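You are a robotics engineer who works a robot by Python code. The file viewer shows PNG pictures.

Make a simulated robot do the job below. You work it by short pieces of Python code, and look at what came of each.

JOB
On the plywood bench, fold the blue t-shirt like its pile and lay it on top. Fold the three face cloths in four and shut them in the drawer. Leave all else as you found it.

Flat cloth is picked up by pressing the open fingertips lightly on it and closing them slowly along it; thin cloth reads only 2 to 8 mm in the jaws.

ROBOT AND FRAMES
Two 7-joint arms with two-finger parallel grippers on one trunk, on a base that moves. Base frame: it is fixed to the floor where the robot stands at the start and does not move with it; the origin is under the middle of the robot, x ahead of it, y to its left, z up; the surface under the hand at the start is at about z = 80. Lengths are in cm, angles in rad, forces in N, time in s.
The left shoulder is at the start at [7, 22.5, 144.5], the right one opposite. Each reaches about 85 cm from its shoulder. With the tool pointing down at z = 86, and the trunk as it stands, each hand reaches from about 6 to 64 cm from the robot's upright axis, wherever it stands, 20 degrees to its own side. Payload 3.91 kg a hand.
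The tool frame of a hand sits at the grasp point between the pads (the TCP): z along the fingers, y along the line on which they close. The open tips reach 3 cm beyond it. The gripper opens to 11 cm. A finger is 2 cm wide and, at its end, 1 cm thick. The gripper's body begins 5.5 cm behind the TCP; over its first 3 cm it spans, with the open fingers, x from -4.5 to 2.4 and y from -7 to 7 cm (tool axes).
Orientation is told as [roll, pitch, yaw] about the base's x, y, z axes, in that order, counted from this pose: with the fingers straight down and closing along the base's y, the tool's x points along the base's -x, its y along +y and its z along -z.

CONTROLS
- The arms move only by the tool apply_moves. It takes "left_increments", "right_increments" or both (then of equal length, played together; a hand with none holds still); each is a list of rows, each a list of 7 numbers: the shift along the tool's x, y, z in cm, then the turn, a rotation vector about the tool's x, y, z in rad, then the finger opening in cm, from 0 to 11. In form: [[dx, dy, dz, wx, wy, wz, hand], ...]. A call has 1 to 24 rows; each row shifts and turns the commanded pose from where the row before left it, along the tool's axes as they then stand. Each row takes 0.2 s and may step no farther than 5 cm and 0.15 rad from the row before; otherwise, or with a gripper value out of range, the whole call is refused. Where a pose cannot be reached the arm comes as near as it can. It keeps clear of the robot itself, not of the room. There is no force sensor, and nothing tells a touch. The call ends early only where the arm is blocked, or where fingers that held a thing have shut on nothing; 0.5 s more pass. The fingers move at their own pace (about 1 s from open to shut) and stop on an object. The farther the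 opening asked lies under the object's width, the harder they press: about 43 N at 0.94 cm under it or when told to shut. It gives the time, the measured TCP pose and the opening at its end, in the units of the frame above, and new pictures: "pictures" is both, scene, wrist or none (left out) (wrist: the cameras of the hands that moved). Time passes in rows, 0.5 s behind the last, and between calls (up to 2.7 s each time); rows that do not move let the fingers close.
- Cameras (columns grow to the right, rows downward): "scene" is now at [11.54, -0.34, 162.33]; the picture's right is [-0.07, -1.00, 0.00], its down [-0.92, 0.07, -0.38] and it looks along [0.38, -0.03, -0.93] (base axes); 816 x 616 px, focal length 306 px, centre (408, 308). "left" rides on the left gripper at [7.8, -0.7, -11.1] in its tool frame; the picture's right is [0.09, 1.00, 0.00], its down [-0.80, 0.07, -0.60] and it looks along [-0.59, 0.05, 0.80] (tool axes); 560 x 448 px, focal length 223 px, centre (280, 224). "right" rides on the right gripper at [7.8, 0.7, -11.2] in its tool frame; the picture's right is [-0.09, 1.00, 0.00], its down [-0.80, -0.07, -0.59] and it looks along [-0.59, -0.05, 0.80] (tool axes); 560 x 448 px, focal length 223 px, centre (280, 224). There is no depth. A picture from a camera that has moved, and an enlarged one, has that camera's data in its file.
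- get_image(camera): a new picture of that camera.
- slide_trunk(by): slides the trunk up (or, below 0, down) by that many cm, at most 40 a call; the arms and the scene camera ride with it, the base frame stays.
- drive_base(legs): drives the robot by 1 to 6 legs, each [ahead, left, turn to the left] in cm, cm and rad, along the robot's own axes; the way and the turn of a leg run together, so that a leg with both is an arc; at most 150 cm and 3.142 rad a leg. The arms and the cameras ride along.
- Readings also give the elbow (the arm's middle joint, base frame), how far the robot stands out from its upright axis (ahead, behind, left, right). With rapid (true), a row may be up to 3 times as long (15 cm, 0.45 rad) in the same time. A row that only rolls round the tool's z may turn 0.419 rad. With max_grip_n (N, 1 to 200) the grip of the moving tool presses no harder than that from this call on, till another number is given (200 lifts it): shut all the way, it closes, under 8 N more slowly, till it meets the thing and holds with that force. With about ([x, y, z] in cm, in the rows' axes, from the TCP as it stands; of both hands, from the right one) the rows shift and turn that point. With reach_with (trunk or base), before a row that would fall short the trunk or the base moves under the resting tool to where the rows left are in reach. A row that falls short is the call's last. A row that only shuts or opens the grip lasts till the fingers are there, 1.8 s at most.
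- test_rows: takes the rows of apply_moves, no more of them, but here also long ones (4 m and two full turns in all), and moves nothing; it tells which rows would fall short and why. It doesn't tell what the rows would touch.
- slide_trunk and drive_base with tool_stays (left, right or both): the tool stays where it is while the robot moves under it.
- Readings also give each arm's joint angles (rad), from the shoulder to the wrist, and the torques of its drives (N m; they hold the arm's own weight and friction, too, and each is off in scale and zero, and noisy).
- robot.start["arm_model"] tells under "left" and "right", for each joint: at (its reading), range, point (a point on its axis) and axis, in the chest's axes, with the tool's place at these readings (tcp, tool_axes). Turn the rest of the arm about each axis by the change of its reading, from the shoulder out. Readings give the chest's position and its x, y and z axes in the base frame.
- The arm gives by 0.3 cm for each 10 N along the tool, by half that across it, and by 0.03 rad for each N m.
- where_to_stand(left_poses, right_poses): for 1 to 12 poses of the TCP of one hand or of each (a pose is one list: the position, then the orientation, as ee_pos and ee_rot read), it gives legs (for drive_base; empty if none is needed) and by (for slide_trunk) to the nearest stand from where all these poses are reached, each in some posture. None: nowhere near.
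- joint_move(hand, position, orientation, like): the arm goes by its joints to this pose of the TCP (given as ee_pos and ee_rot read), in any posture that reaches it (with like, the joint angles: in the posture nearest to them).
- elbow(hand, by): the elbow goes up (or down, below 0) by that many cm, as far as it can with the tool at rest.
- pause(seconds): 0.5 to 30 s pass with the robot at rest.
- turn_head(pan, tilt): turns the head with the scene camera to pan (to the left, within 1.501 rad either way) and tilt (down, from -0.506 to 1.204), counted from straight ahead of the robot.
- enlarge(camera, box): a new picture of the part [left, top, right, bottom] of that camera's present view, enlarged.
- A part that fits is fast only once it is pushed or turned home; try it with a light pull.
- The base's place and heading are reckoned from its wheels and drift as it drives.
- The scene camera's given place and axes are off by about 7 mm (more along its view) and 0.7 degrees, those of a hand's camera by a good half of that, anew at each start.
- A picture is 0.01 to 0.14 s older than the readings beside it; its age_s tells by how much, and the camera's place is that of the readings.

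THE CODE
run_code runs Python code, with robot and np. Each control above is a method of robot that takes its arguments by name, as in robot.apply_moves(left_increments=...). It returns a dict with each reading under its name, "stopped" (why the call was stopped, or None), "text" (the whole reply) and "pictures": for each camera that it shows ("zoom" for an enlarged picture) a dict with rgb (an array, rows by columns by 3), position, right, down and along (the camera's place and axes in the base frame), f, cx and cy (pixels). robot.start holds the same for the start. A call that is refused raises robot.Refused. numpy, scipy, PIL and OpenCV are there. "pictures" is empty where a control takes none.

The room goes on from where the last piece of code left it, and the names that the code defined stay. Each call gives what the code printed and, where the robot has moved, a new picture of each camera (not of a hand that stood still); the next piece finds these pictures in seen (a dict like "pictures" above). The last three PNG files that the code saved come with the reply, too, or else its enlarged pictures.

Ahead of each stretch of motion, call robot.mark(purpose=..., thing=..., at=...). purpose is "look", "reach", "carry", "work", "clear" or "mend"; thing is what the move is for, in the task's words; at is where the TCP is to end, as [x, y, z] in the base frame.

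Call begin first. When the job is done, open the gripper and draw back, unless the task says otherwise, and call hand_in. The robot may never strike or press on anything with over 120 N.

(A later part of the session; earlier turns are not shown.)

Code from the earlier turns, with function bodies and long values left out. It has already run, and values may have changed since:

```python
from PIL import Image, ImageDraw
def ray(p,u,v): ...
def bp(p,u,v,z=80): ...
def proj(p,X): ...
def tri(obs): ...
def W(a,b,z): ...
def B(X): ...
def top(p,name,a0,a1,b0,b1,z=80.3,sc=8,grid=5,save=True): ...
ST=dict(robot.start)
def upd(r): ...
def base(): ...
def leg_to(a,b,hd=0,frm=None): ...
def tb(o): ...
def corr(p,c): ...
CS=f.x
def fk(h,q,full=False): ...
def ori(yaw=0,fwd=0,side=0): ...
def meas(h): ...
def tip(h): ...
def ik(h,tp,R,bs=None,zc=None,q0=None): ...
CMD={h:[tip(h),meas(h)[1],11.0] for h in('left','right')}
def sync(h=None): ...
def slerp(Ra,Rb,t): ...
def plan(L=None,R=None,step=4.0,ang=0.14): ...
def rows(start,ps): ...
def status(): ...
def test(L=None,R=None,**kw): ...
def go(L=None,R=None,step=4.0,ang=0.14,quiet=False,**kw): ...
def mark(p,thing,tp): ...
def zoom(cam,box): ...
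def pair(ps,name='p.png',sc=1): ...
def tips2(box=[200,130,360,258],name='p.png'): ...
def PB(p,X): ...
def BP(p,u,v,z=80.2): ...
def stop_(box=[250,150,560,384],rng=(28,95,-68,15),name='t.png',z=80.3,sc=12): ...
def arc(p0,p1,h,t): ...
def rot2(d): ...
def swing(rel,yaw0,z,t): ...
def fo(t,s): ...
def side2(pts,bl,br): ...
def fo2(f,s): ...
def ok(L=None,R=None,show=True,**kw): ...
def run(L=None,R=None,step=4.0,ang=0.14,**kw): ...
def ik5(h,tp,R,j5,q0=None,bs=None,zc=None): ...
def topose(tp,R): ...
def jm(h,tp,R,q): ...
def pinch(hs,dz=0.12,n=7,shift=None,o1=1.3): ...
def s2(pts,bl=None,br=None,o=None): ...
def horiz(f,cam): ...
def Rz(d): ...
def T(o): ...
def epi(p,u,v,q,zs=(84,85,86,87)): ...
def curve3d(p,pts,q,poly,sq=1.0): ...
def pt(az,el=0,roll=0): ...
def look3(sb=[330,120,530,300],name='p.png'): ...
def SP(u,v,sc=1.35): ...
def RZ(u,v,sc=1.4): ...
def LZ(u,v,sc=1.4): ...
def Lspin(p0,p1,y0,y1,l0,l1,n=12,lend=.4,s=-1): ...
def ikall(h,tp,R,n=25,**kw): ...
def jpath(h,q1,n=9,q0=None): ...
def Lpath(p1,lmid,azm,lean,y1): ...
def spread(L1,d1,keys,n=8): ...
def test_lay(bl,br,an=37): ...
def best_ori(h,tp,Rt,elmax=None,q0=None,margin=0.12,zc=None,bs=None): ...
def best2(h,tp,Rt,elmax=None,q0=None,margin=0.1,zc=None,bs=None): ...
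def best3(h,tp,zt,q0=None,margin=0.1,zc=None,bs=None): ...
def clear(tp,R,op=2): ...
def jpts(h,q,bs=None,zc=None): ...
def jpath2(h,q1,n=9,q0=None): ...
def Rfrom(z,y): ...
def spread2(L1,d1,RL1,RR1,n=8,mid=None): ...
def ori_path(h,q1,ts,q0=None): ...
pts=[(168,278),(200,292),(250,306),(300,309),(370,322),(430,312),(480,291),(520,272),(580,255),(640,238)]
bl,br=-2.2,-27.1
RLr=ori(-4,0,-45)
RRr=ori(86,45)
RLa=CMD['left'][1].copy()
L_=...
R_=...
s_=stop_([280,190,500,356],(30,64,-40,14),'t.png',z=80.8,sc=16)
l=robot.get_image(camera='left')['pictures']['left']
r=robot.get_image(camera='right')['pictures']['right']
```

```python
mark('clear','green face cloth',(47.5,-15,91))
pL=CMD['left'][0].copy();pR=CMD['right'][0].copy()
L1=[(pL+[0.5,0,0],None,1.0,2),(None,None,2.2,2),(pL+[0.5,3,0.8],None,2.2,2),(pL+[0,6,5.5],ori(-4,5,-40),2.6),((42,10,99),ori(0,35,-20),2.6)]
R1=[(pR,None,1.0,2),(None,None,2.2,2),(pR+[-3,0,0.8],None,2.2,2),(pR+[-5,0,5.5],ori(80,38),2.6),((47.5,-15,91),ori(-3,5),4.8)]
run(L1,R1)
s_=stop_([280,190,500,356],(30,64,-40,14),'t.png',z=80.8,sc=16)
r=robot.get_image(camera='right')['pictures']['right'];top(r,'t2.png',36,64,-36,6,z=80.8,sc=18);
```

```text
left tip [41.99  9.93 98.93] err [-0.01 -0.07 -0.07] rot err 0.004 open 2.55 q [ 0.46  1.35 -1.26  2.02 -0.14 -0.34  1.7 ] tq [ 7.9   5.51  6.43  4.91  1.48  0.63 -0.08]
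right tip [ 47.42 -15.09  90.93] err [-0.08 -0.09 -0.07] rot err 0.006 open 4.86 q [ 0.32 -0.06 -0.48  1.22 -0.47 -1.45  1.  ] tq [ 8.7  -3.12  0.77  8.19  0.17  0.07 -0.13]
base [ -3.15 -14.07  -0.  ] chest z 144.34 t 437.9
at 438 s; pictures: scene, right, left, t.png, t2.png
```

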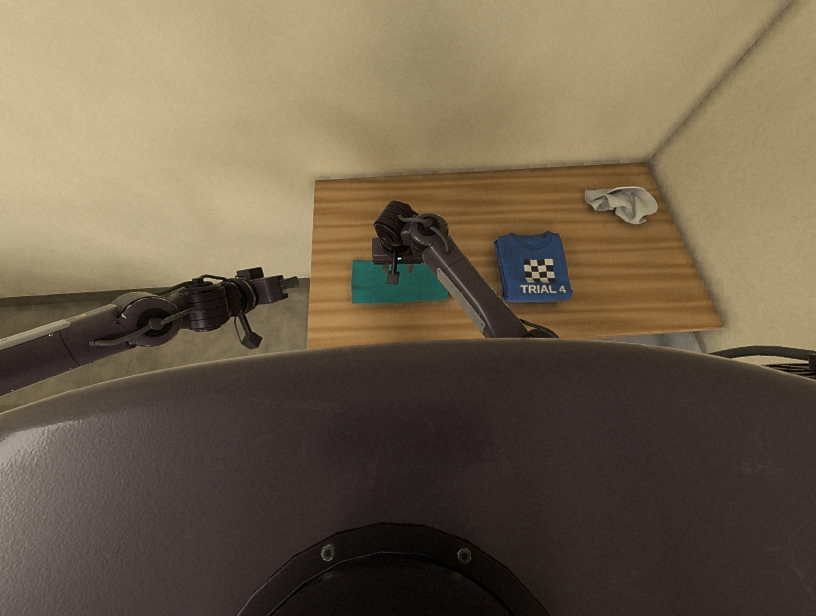

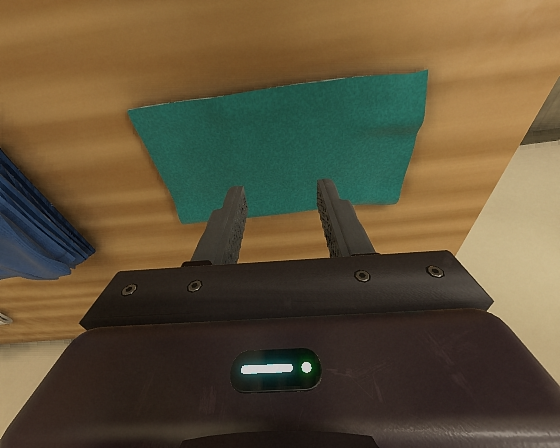

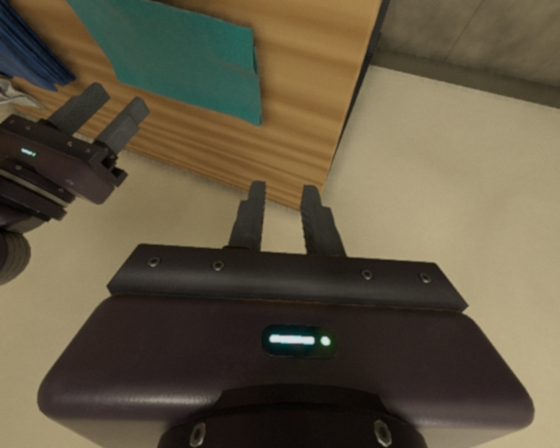

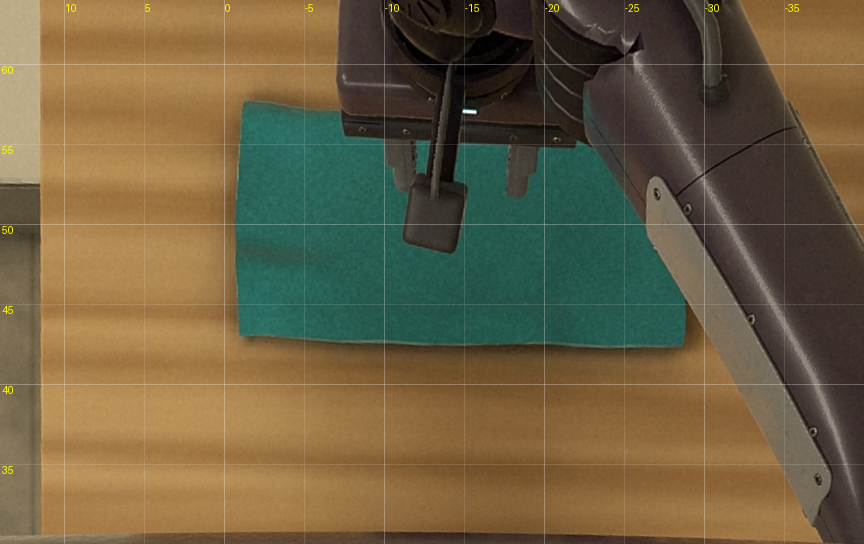

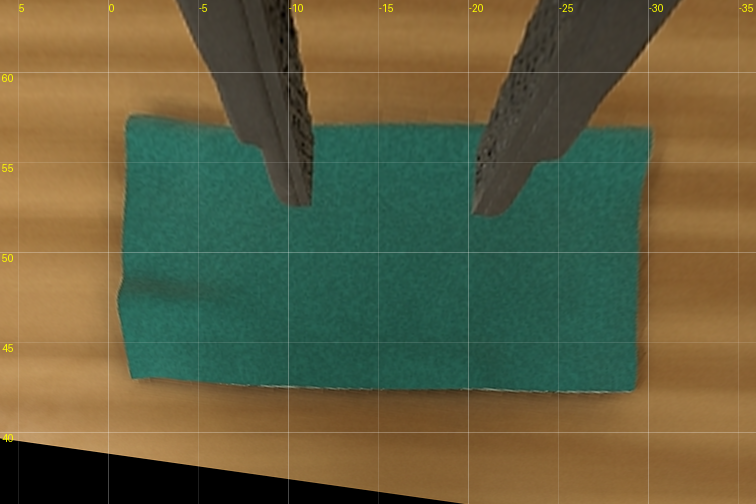

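```python
RP=ori(-2);P=np.array([49.7,-15.15,80.52])
mark('reach','green face cloth',P)
run(R=[(P+[0,0,2],RP,5.2),(P,RP,5.2,2)])
if tip('right')[2]-P[2]<-0.05: raise RuntimeError('no contact yet')
mark('work','green face cloth',P)
pinch(['right'],dz=0.10,n=7,o1=1.7)
b=zoom('right',[130,40,430,280]);Image.fromarray(b['rgb']).resize((840,672)).save('p.png')
s_=zoom('scene',[335,245,455,335]);Image.fromarray(s_['rgb']).save('s.png')
```

```text
left tip [41.84  9.94 98.95] err [-0.16 -0.06 -0.05] rot err 0.004 open 2.55 q [ 0.46  1.35 -1.26  2.02 -0.14 -0.34  1.7 ] tq [ 8.46  4.72  7.25  4.55  1.33  0.71 -0.03]
right tip [ 49.74 -15.15  80.64] err [ 0.04 -0.    0.12] rot err 0.005 open 5.13 q [ 0.64 -0.2  -0.51  0.41 -0.3  -1.04  0.81] tq [ 9.63 -2.88  0.5   4.83  0.38  0.5  -0.13]
base [ -3.15 -14.07  -0.  ] chest z 144.35 t 439.3
left tip [41.99  9.95 98.95] err [-0.01 -0.05 -0.05] rot err 0.004 open 2.55 q [ 0.46  1.34 -1.26  2.02 -0.15 -0.34  1.7 ] tq [ 7.96  4.97  6.97  4.65  1.3   0.57 -0.08]
right tip [ 49.95 -15.13  80.83] err [0.25 0.02 0.21] rot err 0.006 open 0.85 q [ 0.63 -0.19 -0.51  0.44 -0.31 -1.05  0.82] tq [ 8.34 -2.1   0.34  4.37  0.15 -0.22 -0.03]
base [ -3.15 -14.07  -0.  ] chest z 144.34 t 442.9
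at 443 s; pictures: scene, right, p.png, s.png
```

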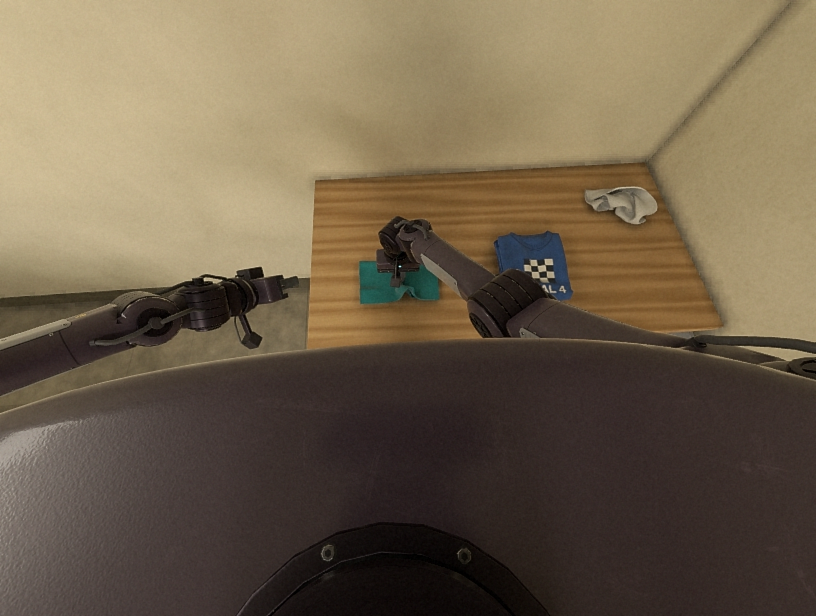

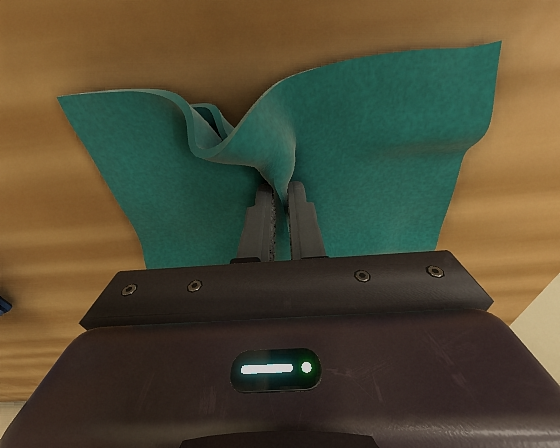

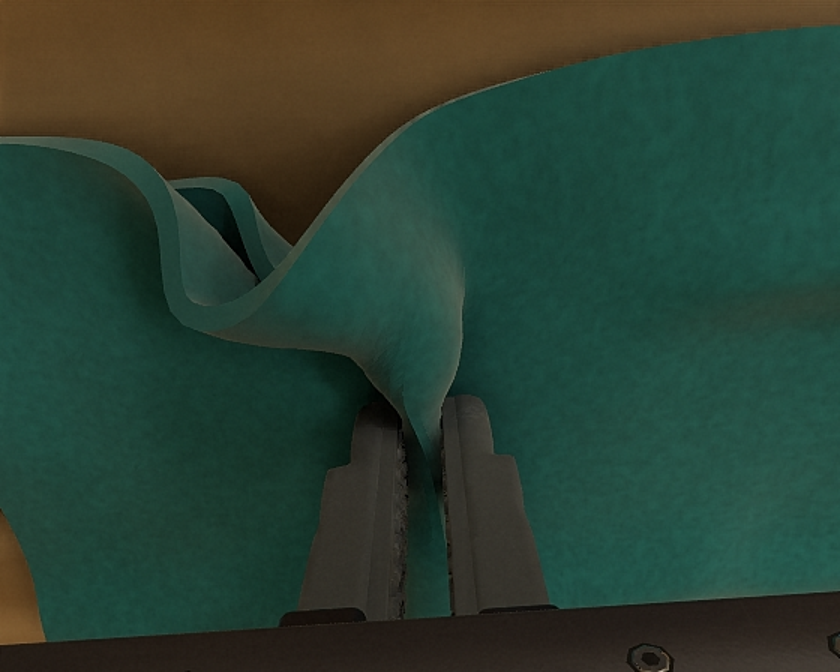

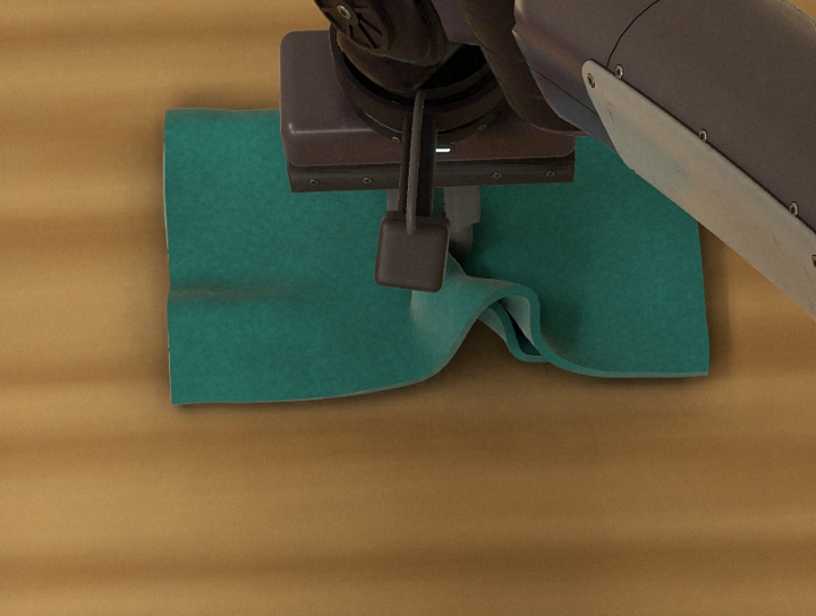

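```python
bs=base();BD=(-4,-42);off=np.array([bs[0]-BD[0],bs[1]-BD[1],0])
lift=[(P+[0,0,8],None,0,3),(P+[-1,-0.5,14.5],ori(0,8),0,2),((42,-21,99),ori(0,20,5),0),((28,-35,99),ori(0,20,15),0)]
aG=14.6
lay=[((19,-63,93),ori(0,10,22),0),((aG,-62,84),ori(0,0,28),0),((aG,-61.5,80),ori(0,0,30),0),((aG,-65,77.5),ori(0,0,33),0),((aG,-68.5,74.3),ori(0,0,35),0),((aG,-71.5,71.4),ori(0,0,36),0),((aG,-74,68.9),ori(0,0,36),0)]
print(ok(R=lift));print(ok(R=lift+[(np.array(w[0])+off,w[1],0) for w in lay]))
q=None
for w in lift[1:]: q,e=ik('right',w[0],w[1],q0=q);print(q,round(e,2),jpts('right',q)[3])
for w in lay: q,e=ik('right',w[0],w[1],bs=(*BD,0),q0=q);print(q,round(e,2),jpts('right',q,(*BD,0))[3])
```

```text
True
True
[ 0.32 -0.06 -0.46  1.32 -0.42 -1.51  0.87] 0.0 [ 15.11 -33.86 116.65]
[-0.04  0.17 -0.42  1.89 -0.45 -1.41  0.91] 0.0 [  4.43 -41.04 114.63]
[-0.63  0.39  0.22  2.26 -1.14 -0.84  1.3 ] 0.0 [-10.8  -48.52 120.92]
[-0.78  0.38  0.26  2.12 -1.15 -0.66  1.19] 0.0 [-15.04 -76.06 123.24]
[-0.66  0.37  0.15  1.74 -1.15 -0.59  1.04] 0.0 [-12.37 -75.63 121.02]
[-0.58  0.35  0.09  1.56 -1.08 -0.53  0.92] 0.0 [-10.73 -75.03 119.75]
[-0.49  0.4   0.11  1.34 -1.12 -0.4   0.82] 0.0 [ -8.24 -76.43 119.13]
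[-0.36  0.44  0.09  1.05 -1.13 -0.29  0.68] 0.0 [ -4.49 -77.62 118.34]
[-0.17  0.48  0.02  0.69 -1.13 -0.19  0.51] 0.0 [  0.46 -78.39 117.78]
[ 0.15  0.53 -0.7   0.27 -0.99  0.38  0.65] 0.02 [  8.51 -78.68 118.39]
at 443 s; pictures: scene
```

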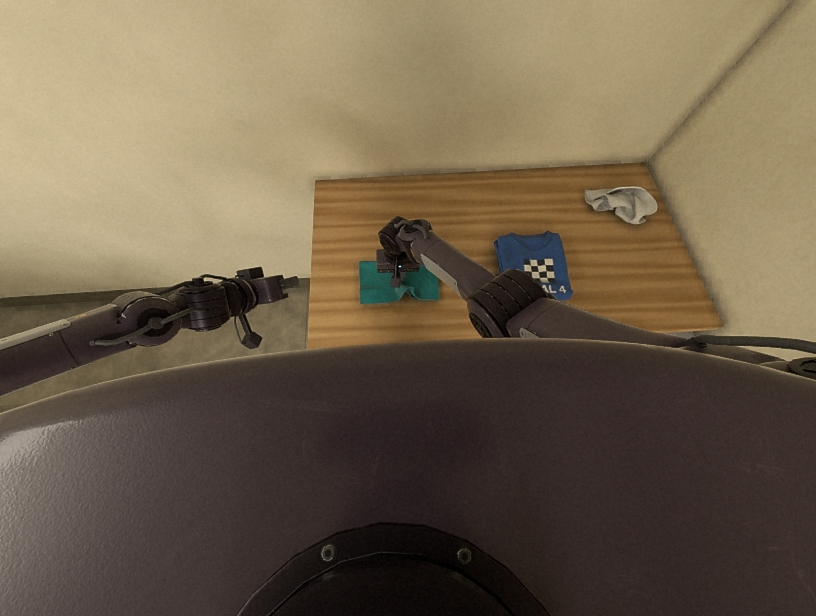

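```python
lift=[(P+[0,0,8],None,0,3),(P+[-0.5,-0.3,14.5],ori(0,4),0,2),((42,-21,98),ori(0,8,5),0),((28,-34,98),ori(0,8,12),0)]
mark('carry','green face cloth',(28,-34,98))
run(R=lift,step=3.5);print('elbow',B(ST['right_elbow']))
r=robot.get_image(camera='right')['pictures']['right'];l=robot.get_image(camera='left')['pictures']['left'];pair([l,r],'p.png',1.4)
```

```text
14 rows: right hand would fall short: row 11 (row 11: the arm would meet the robot's body; short by 2.0 cm and 0.017 rad; another posture of the arm reaches the last pose; with reach_with the robot looks for a place from which the rows are in reach)
Traceback (most recent call last):
  File "code181", line 3, in <module>
    run(R=lift,step=3.5);print('elbow',B(ST['right_elbow']))
    ~~~^^^^^^^^^^^^^^^^^
  File "code41", line 9, in run
    if not ok(L,R,step=step,ang=ang): raise RuntimeError('not in reach, nothing moved')
                                      ^^^^^^^^^^^^^^^^^^^^^^^^^^^^^^^^^^^^^^^^^^^^^^^^^
RuntimeError: not in reach, nothing moved
at 443 s; pictures: scene
```

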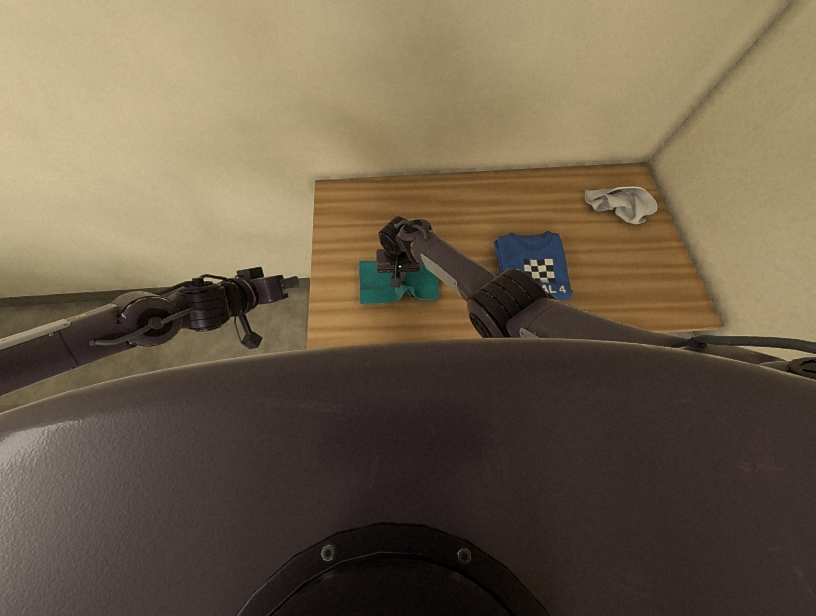

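```python
for fw in (11,14,17):
    lift=[(P+[0,0,8],None,0,3),(P+[-0.5,-0.3,14.5],ori(0,fw/2),0,2),((42,-21,96.5),ori(0,fw,5),0),((28,-34,96),ori(0,fw,12),0)]
    good=ok(R=lift,step=3.5);print(fw,good)
    if good: break
if good:
    mark('carry','green face cloth',(28,-34,96))
    go(R=lift,step=3.5);print('elbow',B(ST['right_elbow']))
    r=robot.get_image(camera='right')['pictures']['right'];l=robot.get_image(camera='left')['pictures']['left'];pair([l,r],'p.png',1.4)
```

```text
14 rows: right hand would fall short: row 12, 13, 14 (row 12: the arm would meet the robot's body; short by 1.7 cm and 0.017 rad; another posture of the arm reaches the last pose; with reach_with the robot looks for a place from which the rows are in reach)
11 False
14 True
left tip [42.14  9.9  98.92] err [ 0.14 -0.1  -0.08] rot err 0.003 open 2.55 q [ 0.47  1.34 -1.26  2.01 -0.15 -0.34  1.71] tq [ 7.55  5.49  6.35  5.14  1.54  0.56 -0.12]
right tip [ 28.09 -34.1   96.02] err [ 0.09 -0.1   0.02] rot err 0.006 open 0.85 q [-0.5   0.61 -0.    2.17 -1.11 -0.87  1.52] tq [ 1.94  3.62  2.59  6.74  0.59  0.47 -0.03]
base [ -3.15 -14.07  -0.  ] chest z 144.35 t 446.8
elbow [ -6.09 -53.53 121.9 ]
at 447 s; pictures: scene, right, p.png
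```

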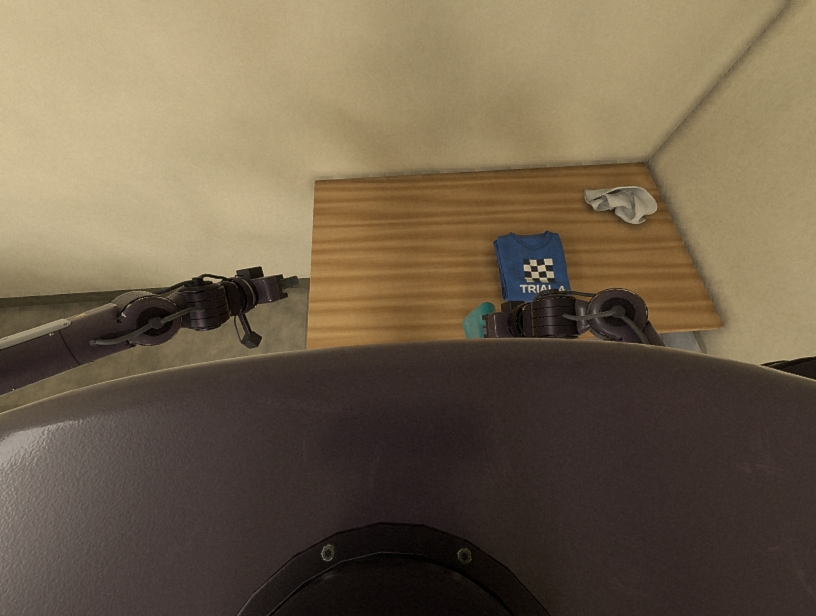

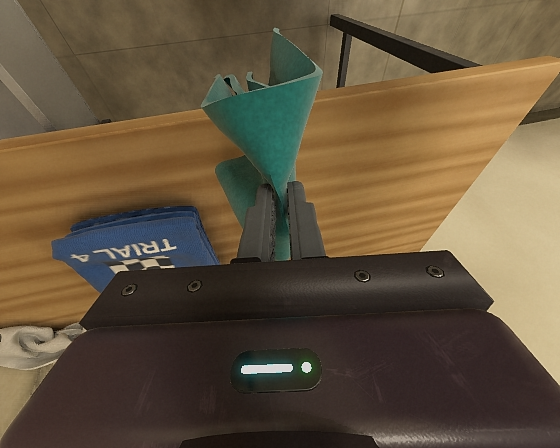

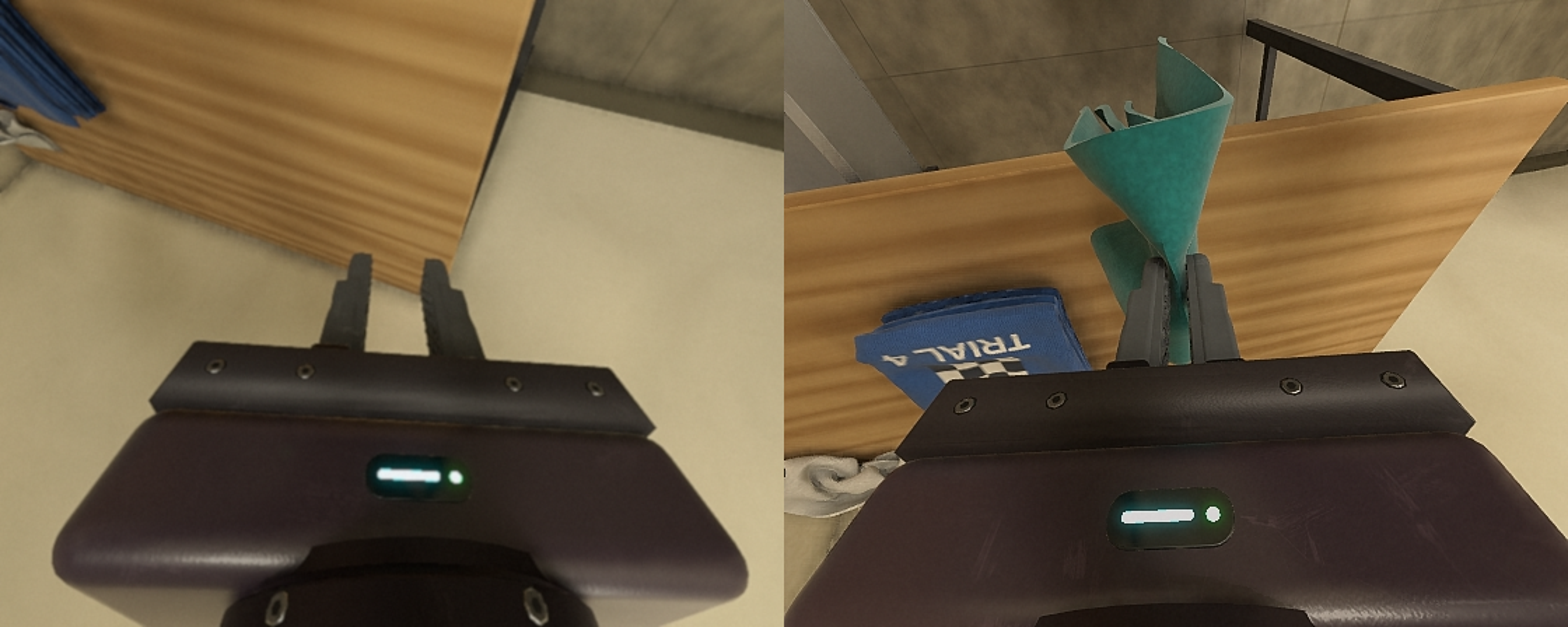

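```python
BD=(-3.5,-43)
mark('carry','green face cloth',(27.7,-63,96))
r_=upd(robot.drive_base(legs=[leg_to(*BD)]));sync();status();print(r_.get('stopped'),'elbow',B(ST['right_elbow']))
r=robot.get_image(camera='right')['pictures']['right'];top(r,'t2.png',-5,40,-108,-50,z=75.5,sc=14);Image.fromarray(r['rgb']).resize((840,672)).save('p.png')
```

```text
left tip [ 41.65 -18.74  98.99] err [0. 0. 0.] rot err 0.000 open 2.55 q [ 0.47  1.34 -1.26  2.01 -0.15 -0.34  1.7 ] tq [ 7.92  5.49  6.61  4.82  1.48  0.42 -0.09]
right tip [ 27.76 -62.82  95.99] err [0. 0. 0.] rot err 0.000 open 0.85 q [-0.5   0.61  0.    2.17 -1.11 -0.86  1.51] tq [ 1.65  3.34  2.4   7.3   0.58  0.67 -0.09]
base [ -3.23 -42.62  -0.  ] chest z 144.35 t 449.9
None elbow [ -6.18 -82.22 121.9 ]
at 450 s; pictures: scene, right, left, t2.png, p.png
```

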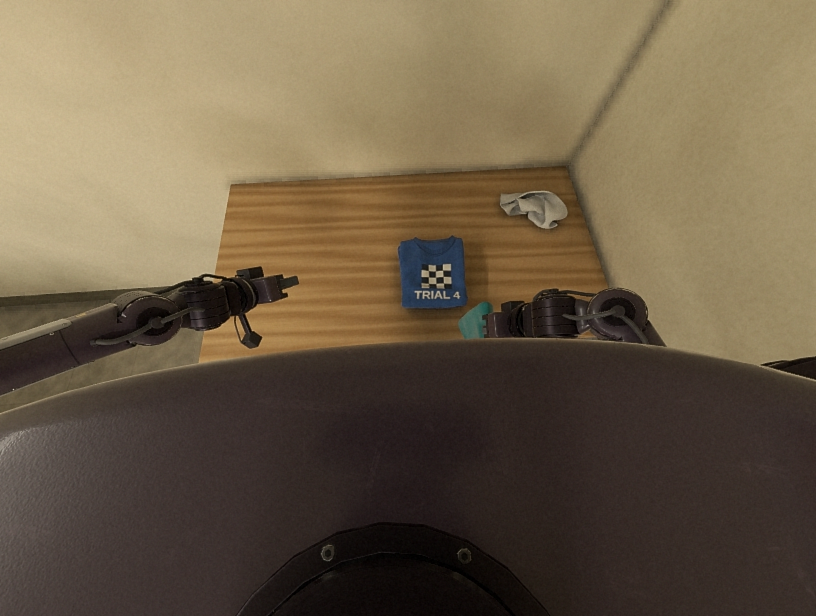

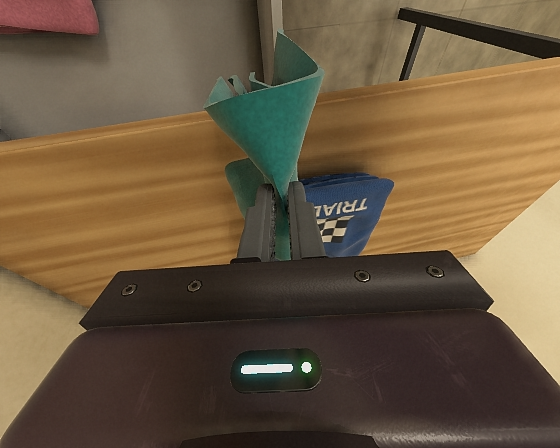

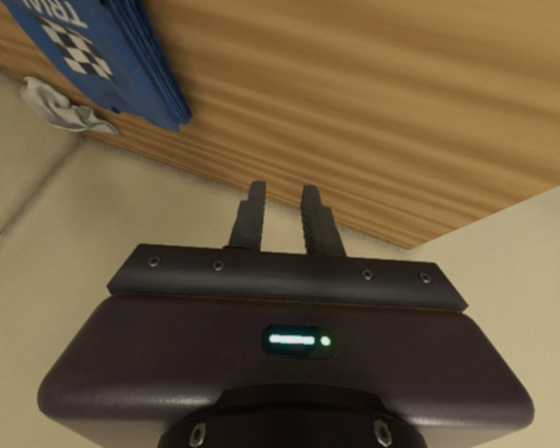

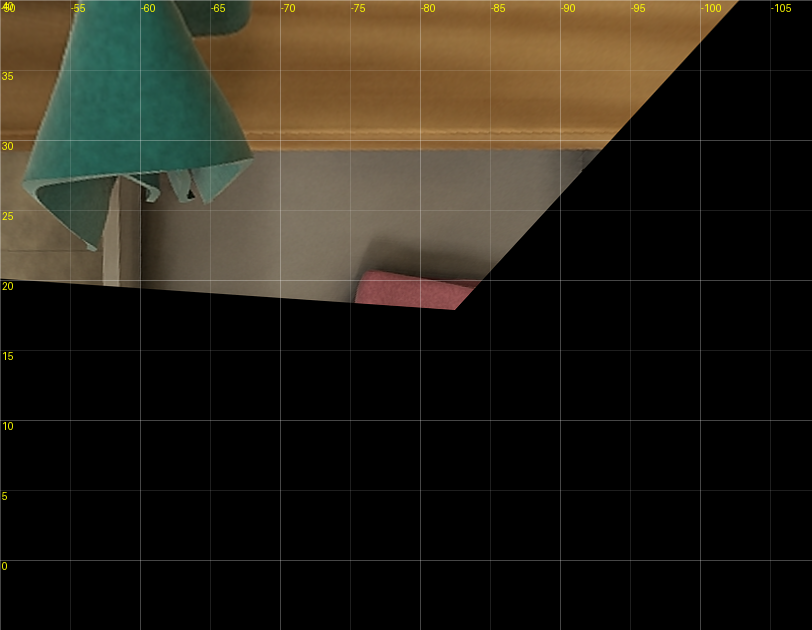

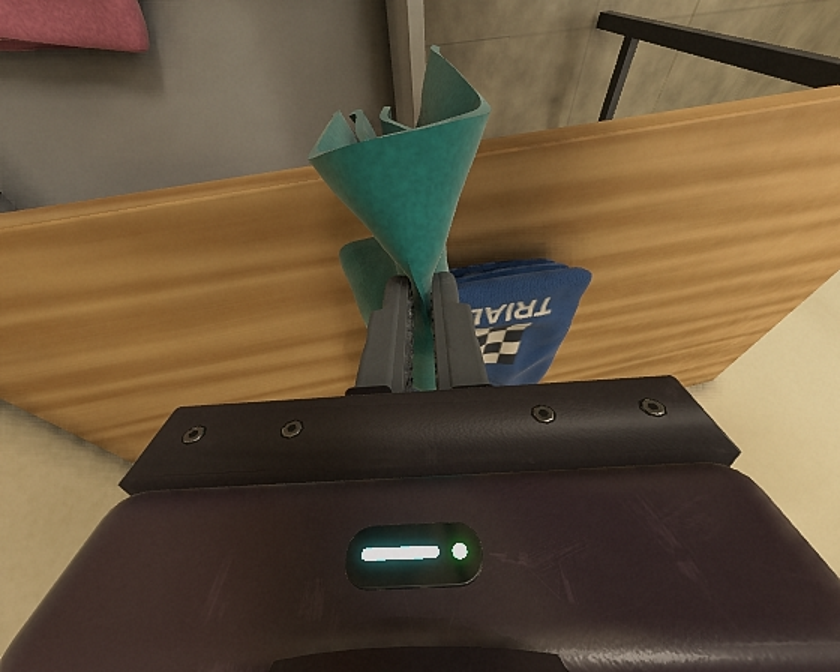

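```python
aG=14.8
lay=[((20,-64.5,94),ori(0,10,14),0),((aG+.5,-64.5,88),ori(0,4,16),0),((aG,-62,82),ori(0,0,18),0),((aG,-61.8,80),ori(0,0,20),0,2),((aG,-65.3,77.7),ori(0,0,25),0,3),((aG,-68.7,74.6),ori(0,0,30),0,3),((aG,-71.8,71.6),ori(0,0,34),0,3),((aG,-74,69.0),ori(0,0,36),0,2)]
mark('carry','green face cloth',lay[-1][0])
run(R=lay,step=3.5);print('elbow',B(ST['right_elbow']))
r=robot.get_image(camera='right')['pictures']['right'];b=zoom('right',[190,60,390,260]);pair([r,b],'p.png',1.5)
```

```text
left tip [ 41.61 -18.64  99.01] err [-0.04  0.1   0.02] rot err 0.000 open 2.55 q [ 0.47  1.34 -1.26  2.01 -0.15 -0.34  1.7 ] tq [ 6.83  4.83  6.42  4.4   1.59  0.63 -0.16]
right tip [ 14.81 -73.79  69.  ] err [0.01 0.21 0.  ] rot err 0.004 open 0.82 q [ 0.08  0.52 -0.42  0.31 -1.05  0.18  0.51] tq [ 3.18  6.66  0.51  0.81 -0.83  0.7   0.02]
base [ -3.23 -42.62  -0.  ] chest z 144.36 t 455.7
elbow [  7.74 -79.14 118.1 ]
at 456 s; pictures: scene, right, p.png
```

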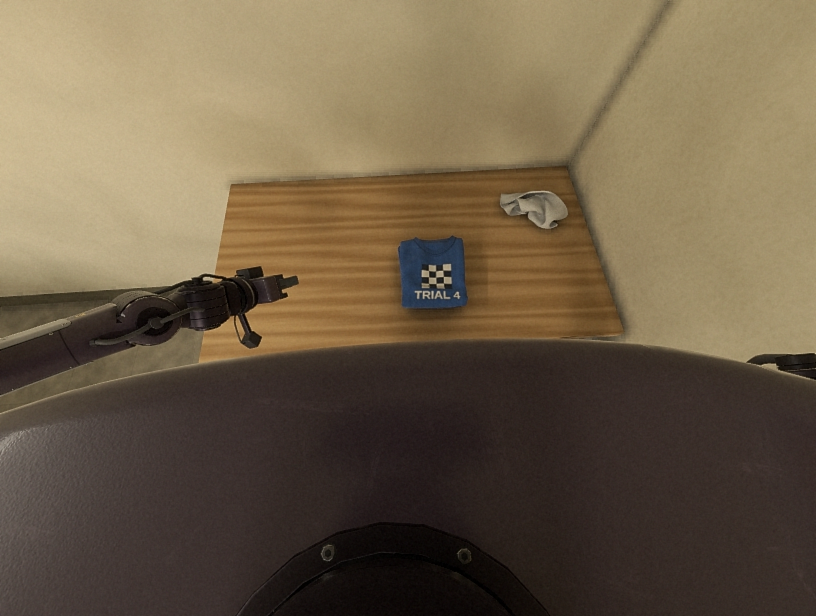

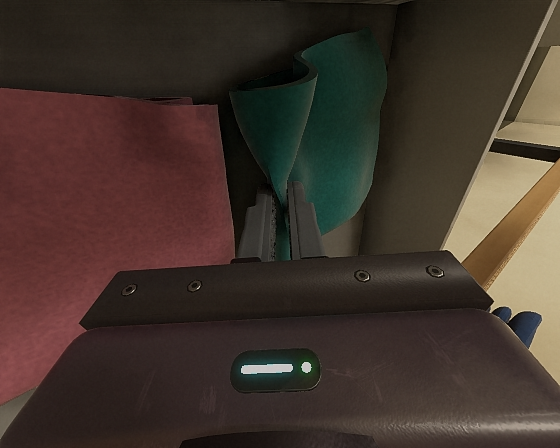

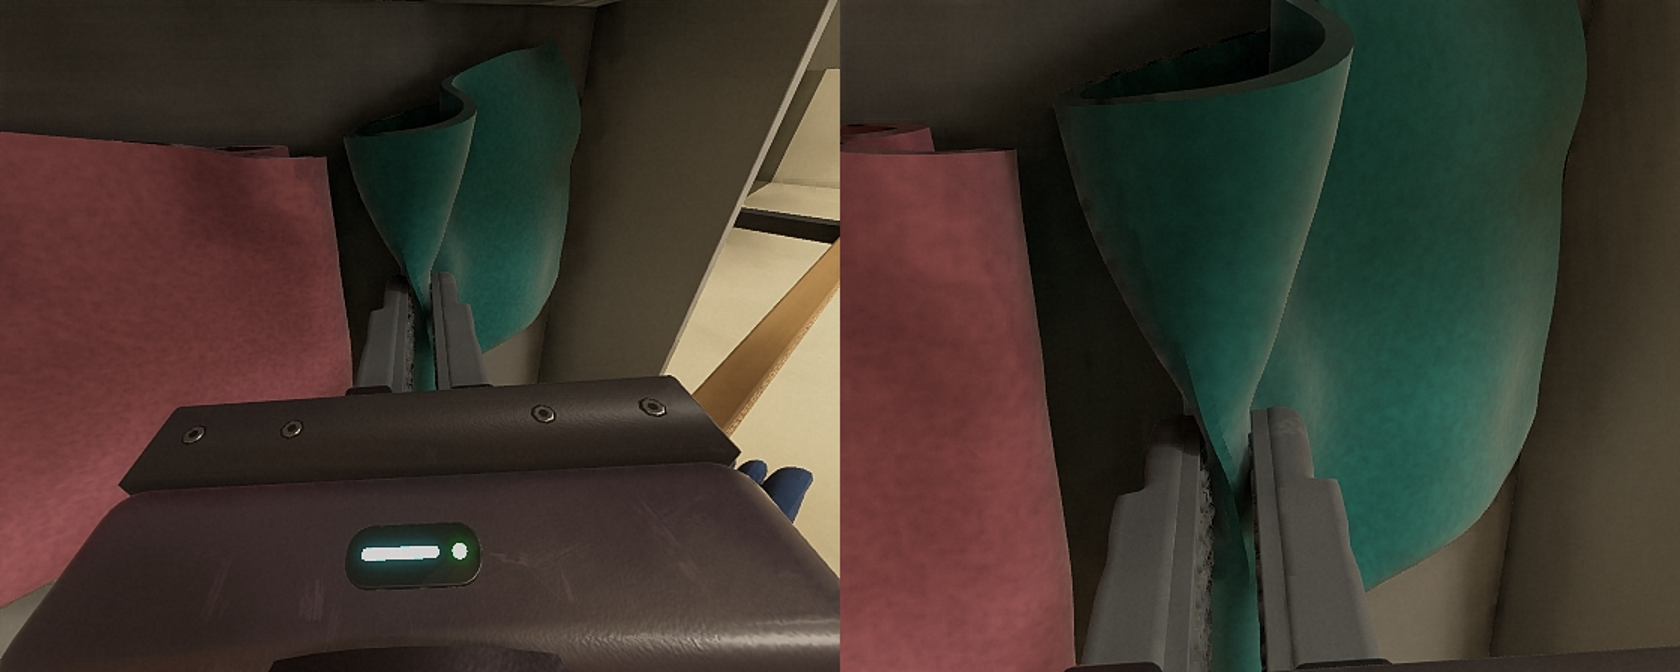

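```python
p=np.array([aG,-75.4,68.8])
mark('clear','green face cloth',(15,-74,86))
run(R=[(p,ori(0,0,38),0,2),(p+[0,0,-0.1],None,1.6,2),(None,None,2.4,2),(p+[0,-2.6,2.4],ori(0,0,36),2.4,2),(p+[0,-3,7],ori(0,0,28),2.4),((16,-74,86),ori(0,5,12),2.6)])
print('elbow',B(ST['right_elbow']))
r=robot.get_image(camera='right')['pictures']['right'];top(r,'t2.png',0,32,-104,-54,z=67.2,sc=16);b=zoom('right',[160,0,400,192]);Image.fromarray(b['rgb']).resize((840,672)).save('p.png')
```

```text
left tip [ 41.66 -18.62  98.95] err [ 0.01  0.12 -0.04] rot err 0.002 open 2.55 q [ 0.47  1.34 -1.26  2.01 -0.15 -0.34  1.71] tq [ 7.83  5.53  6.91  5.16  1.42  0.55 -0.08]
right tip [ 16.09 -73.75  86.08] err [0.09 0.25 0.08] rot err 0.006 open 2.41 q [-0.86  1.1  -0.13  1.94 -0.56 -0.39  1.39] tq [ 0.59  4.59  2.65  4.37  0.22  0.53 -0.13]
base [ -3.22 -42.61  -0.  ] chest z 144.34 t 463.9
elbow [ -5.38 -91.58 133.8 ]
at 464 s; pictures: scene, right, t2.png, p.png
```

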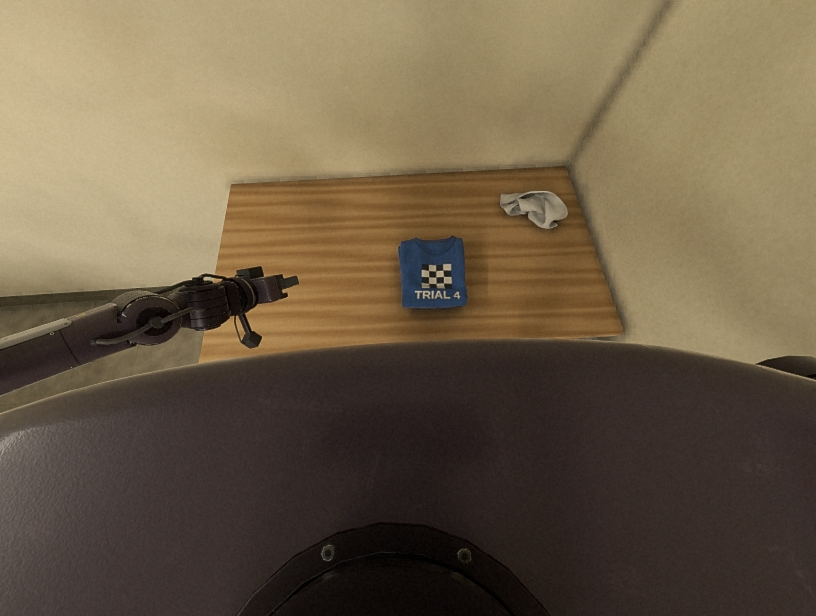

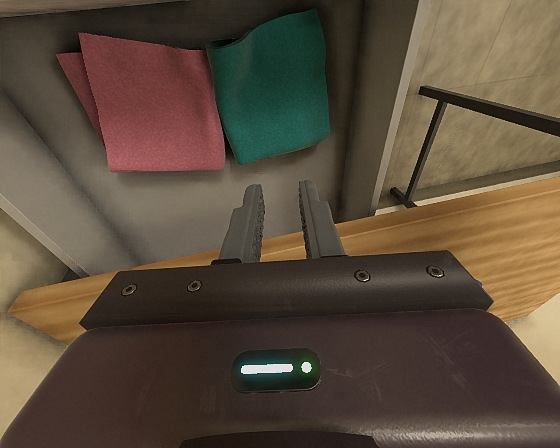

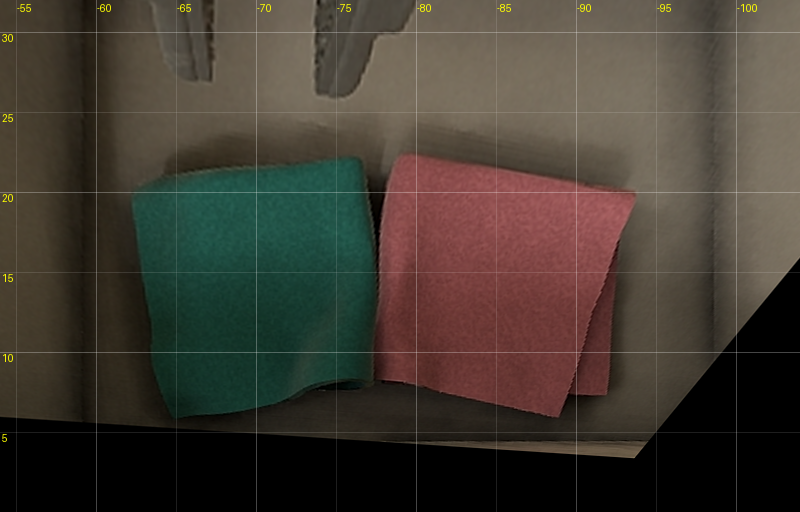

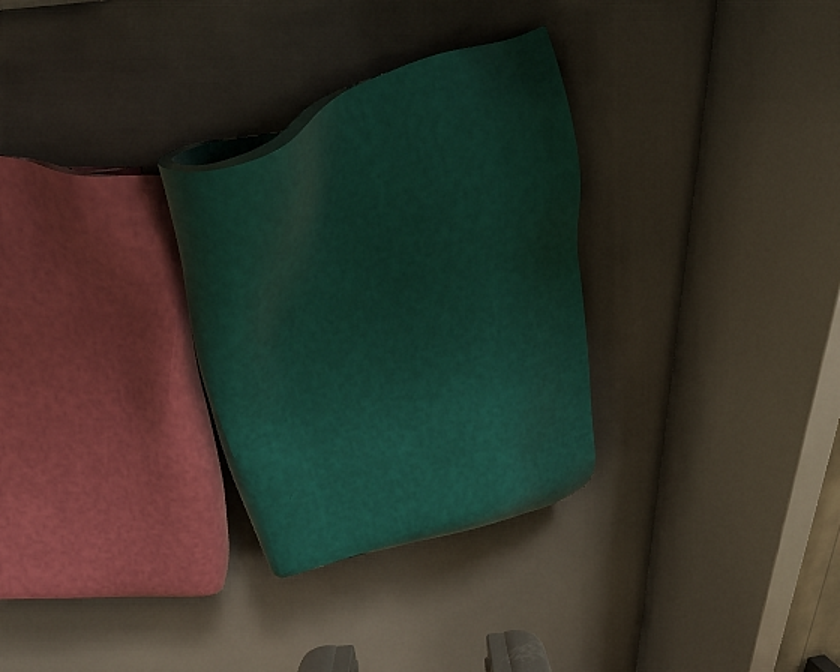

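```python
w2=zoom('scene',[494,180,574,240]);Image.fromarray(w2['rgb']).resize((1224,924)).save('s.png')
l=robot.get_image(camera='left')['pictures']['left'];wl2=zoom('left',[15,60,125,148]);Image.fromarray(wl2['rgb']).resize((1120,896)).save('p.png')
```

```text
at 464 s; pictures: s.png, p.png
```

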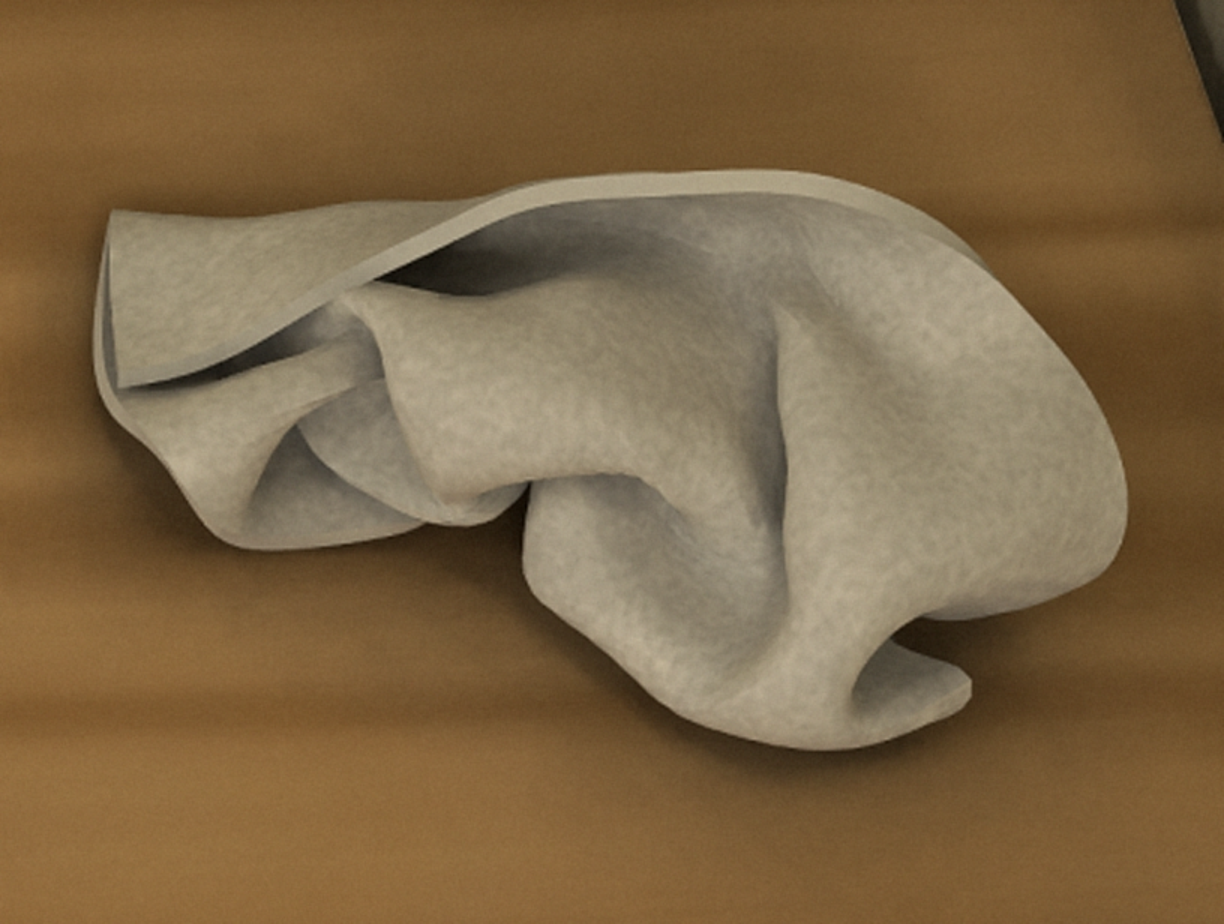

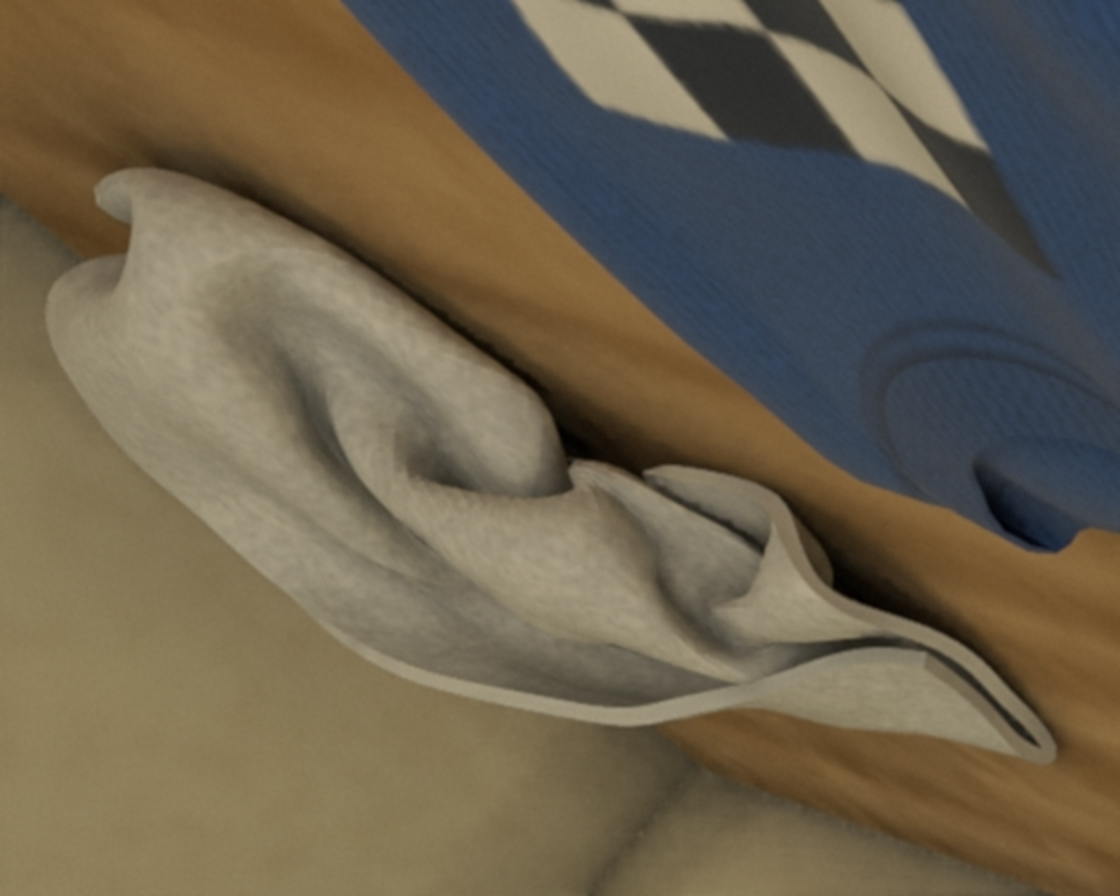

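```python
S=lambda u,v:(u/1.5,v/1.5)
print('corner');tb([(w2,*S(119,386)),(wl2,926/2,655/2)])
print('far fold');tb([(w2,*S(112,212)),(wl2,1047/2,760/2)])
print('near edge');curve3d(w2,[S(*p) for p in [(160,376),(200,362),(240,345),(290,314),(340,285),(400,253),(470,217),(550,192),(700,183),(820,186)]],wl2,[(926,655),(880,652),(830,665),(780,685),(740,695),(680,708),(630,715),(540,705),(450,685),(380,660),(330,625)],2)
print('lower layer edge');curve3d(w2,[S(*p) for p in [(98,330),(105,390),(135,428),(170,470),(215,535)]],wl2,[(1050,745),(1010,700),(960,655),(900,622),(850,605),(810,570),(785,515),(760,490)],2)
print('other tip');tb([(w2,*S(430,522)),(wl2,645/2,472/2)])
print('right tip');tb([(w2,*S(971,688)),(wl2,97/2,192/2)])
```

```text
corner
[ 75.11 -79.17  80.65] [0.19 0.19]
far fold
[ 80.43 -80.24  79.95] [0.13 0.13]
near edge
(106.66666666666667, 250.66666666666666) [ 68.94 -76.77  88.05] 0.00 [615. 713.]
(133.33333333333334, 241.33333333333334) [ 69.28 -77.65  87.99] 0.01 [600. 712.]
(160.0, 230.0) [ 69.72 -78.58  87.88] 0.00 [589. 710.]
(193.33333333333334, 209.33333333333334) [ 70.88 -80.    87.33] 0.01 [600. 712.]
(226.66666666666666, 190.0) [ 71.97 -81.41  86.83] 0.01 [608. 712.]
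(266.6666666666667, 168.66666666666666) [ 73.17 -83.08  86.3 ] 0.00 [611. 713.]
(313.3333333333333, 144.66666666666666) [ 74.48 -85.02  85.75] 0.00 [611. 713.]
(366.6666666666667, 128.0) [ 74.96 -86.79  85.8 ] 0.00 [574. 709.]
(466.6666666666667, 122.0) [ 74.22 -89.44  86.65] 0.01 [450. 685.]
(546.6666666666666, 124.0) [ 73.97 -91.88  86.65] 0.01 [370. 653.]
lower layer edge
(65.33333333333333, 220.0) [ 77.07 -79.38  79.88] 0.01 [985. 678.]
(70.0, 260.0) [ 75.03 -79.02  80.35] 0.01 [930. 638.]
(90.0, 285.3333333333333) [ 73.44 -79.19  81.  ] 0.01 [865. 610.]
(113.33333333333333, 313.3333333333333) [ 72.26 -79.7   81.05] 0.01 [812. 571.]
(143.33333333333334, 356.6666666666667) [ 71.28 -80.81  80.02] 0.01 [770. 500.]
other tip
[ 71.61 -85.51  79.97] [0.23 0.23]
right tip
[ 66.01 -95.71  80.6 ] [0.19 0.19]
at 464 s; pictures: none, as the robot has not moved
```

```python
mark('reach','white face cloth',(75,-80,82))
r_=upd(robot.drive_base(legs=[leg_to(21,-42.5)]));sync();print(r_.get('stopped'),'elbow',B(ST['right_elbow']))
sc_=corr(robot.get_image(camera='scene')['pictures']['scene'],CS);u,v=PB(sc_,(74,-85,82))
w3=zoom('scene',[int(u-40),int(v-30),int(u+40),int(v+30)]);Image.fromarray(w3['rgb']).resize((1224,924)).save('s.png')
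for tp_,R_ in [((68,-79,91),ori(90,40)),((68,-79,91),ori(60,40)),((68,-79,91),ori(0,40))]:
    print(ok(R=[(tp_,R_,2.6)]),ik('right',tp_,R_))
status()
```

```text
None elbow [ 18.95 -91.56 133.9 ]
True (array([-0.18,  1.06, -0.56,  1.7 , -0.07, -0.44, -0.39]), 0.002859965690800275)
True (array([-0.23,  1.02, -0.47,  1.7 , -0.1 , -0.44,  0.08]), 0.0023548302552928017)
True (array([-0.33,  0.89, -0.27,  1.69, -0.18, -0.46,  0.98]), 0.0013527269997042645)
left tip [ 65.43 -18.51  99.08] err [0. 0. 0.] rot err 0.000 open 2.55 q [ 0.46  1.34 -1.26  2.02 -0.15 -0.34  1.7 ] tq [ 8.45  4.77  7.48  4.36  1.44  0.63 -0.07]
right tip [ 40.01 -73.64  86.1 ] err [0. 0. 0.] rot err 0.000 open 2.41 q [-0.87  1.1  -0.13  1.94 -0.55 -0.39  1.39] tq [ 0.81  4.65  2.78  4.37  0.28  0.32 -0.02]
base [ 21.  -42.4   0. ] chest z 144.34 t 466.1
at 466 s; pictures: scene, right, left, s.png
```

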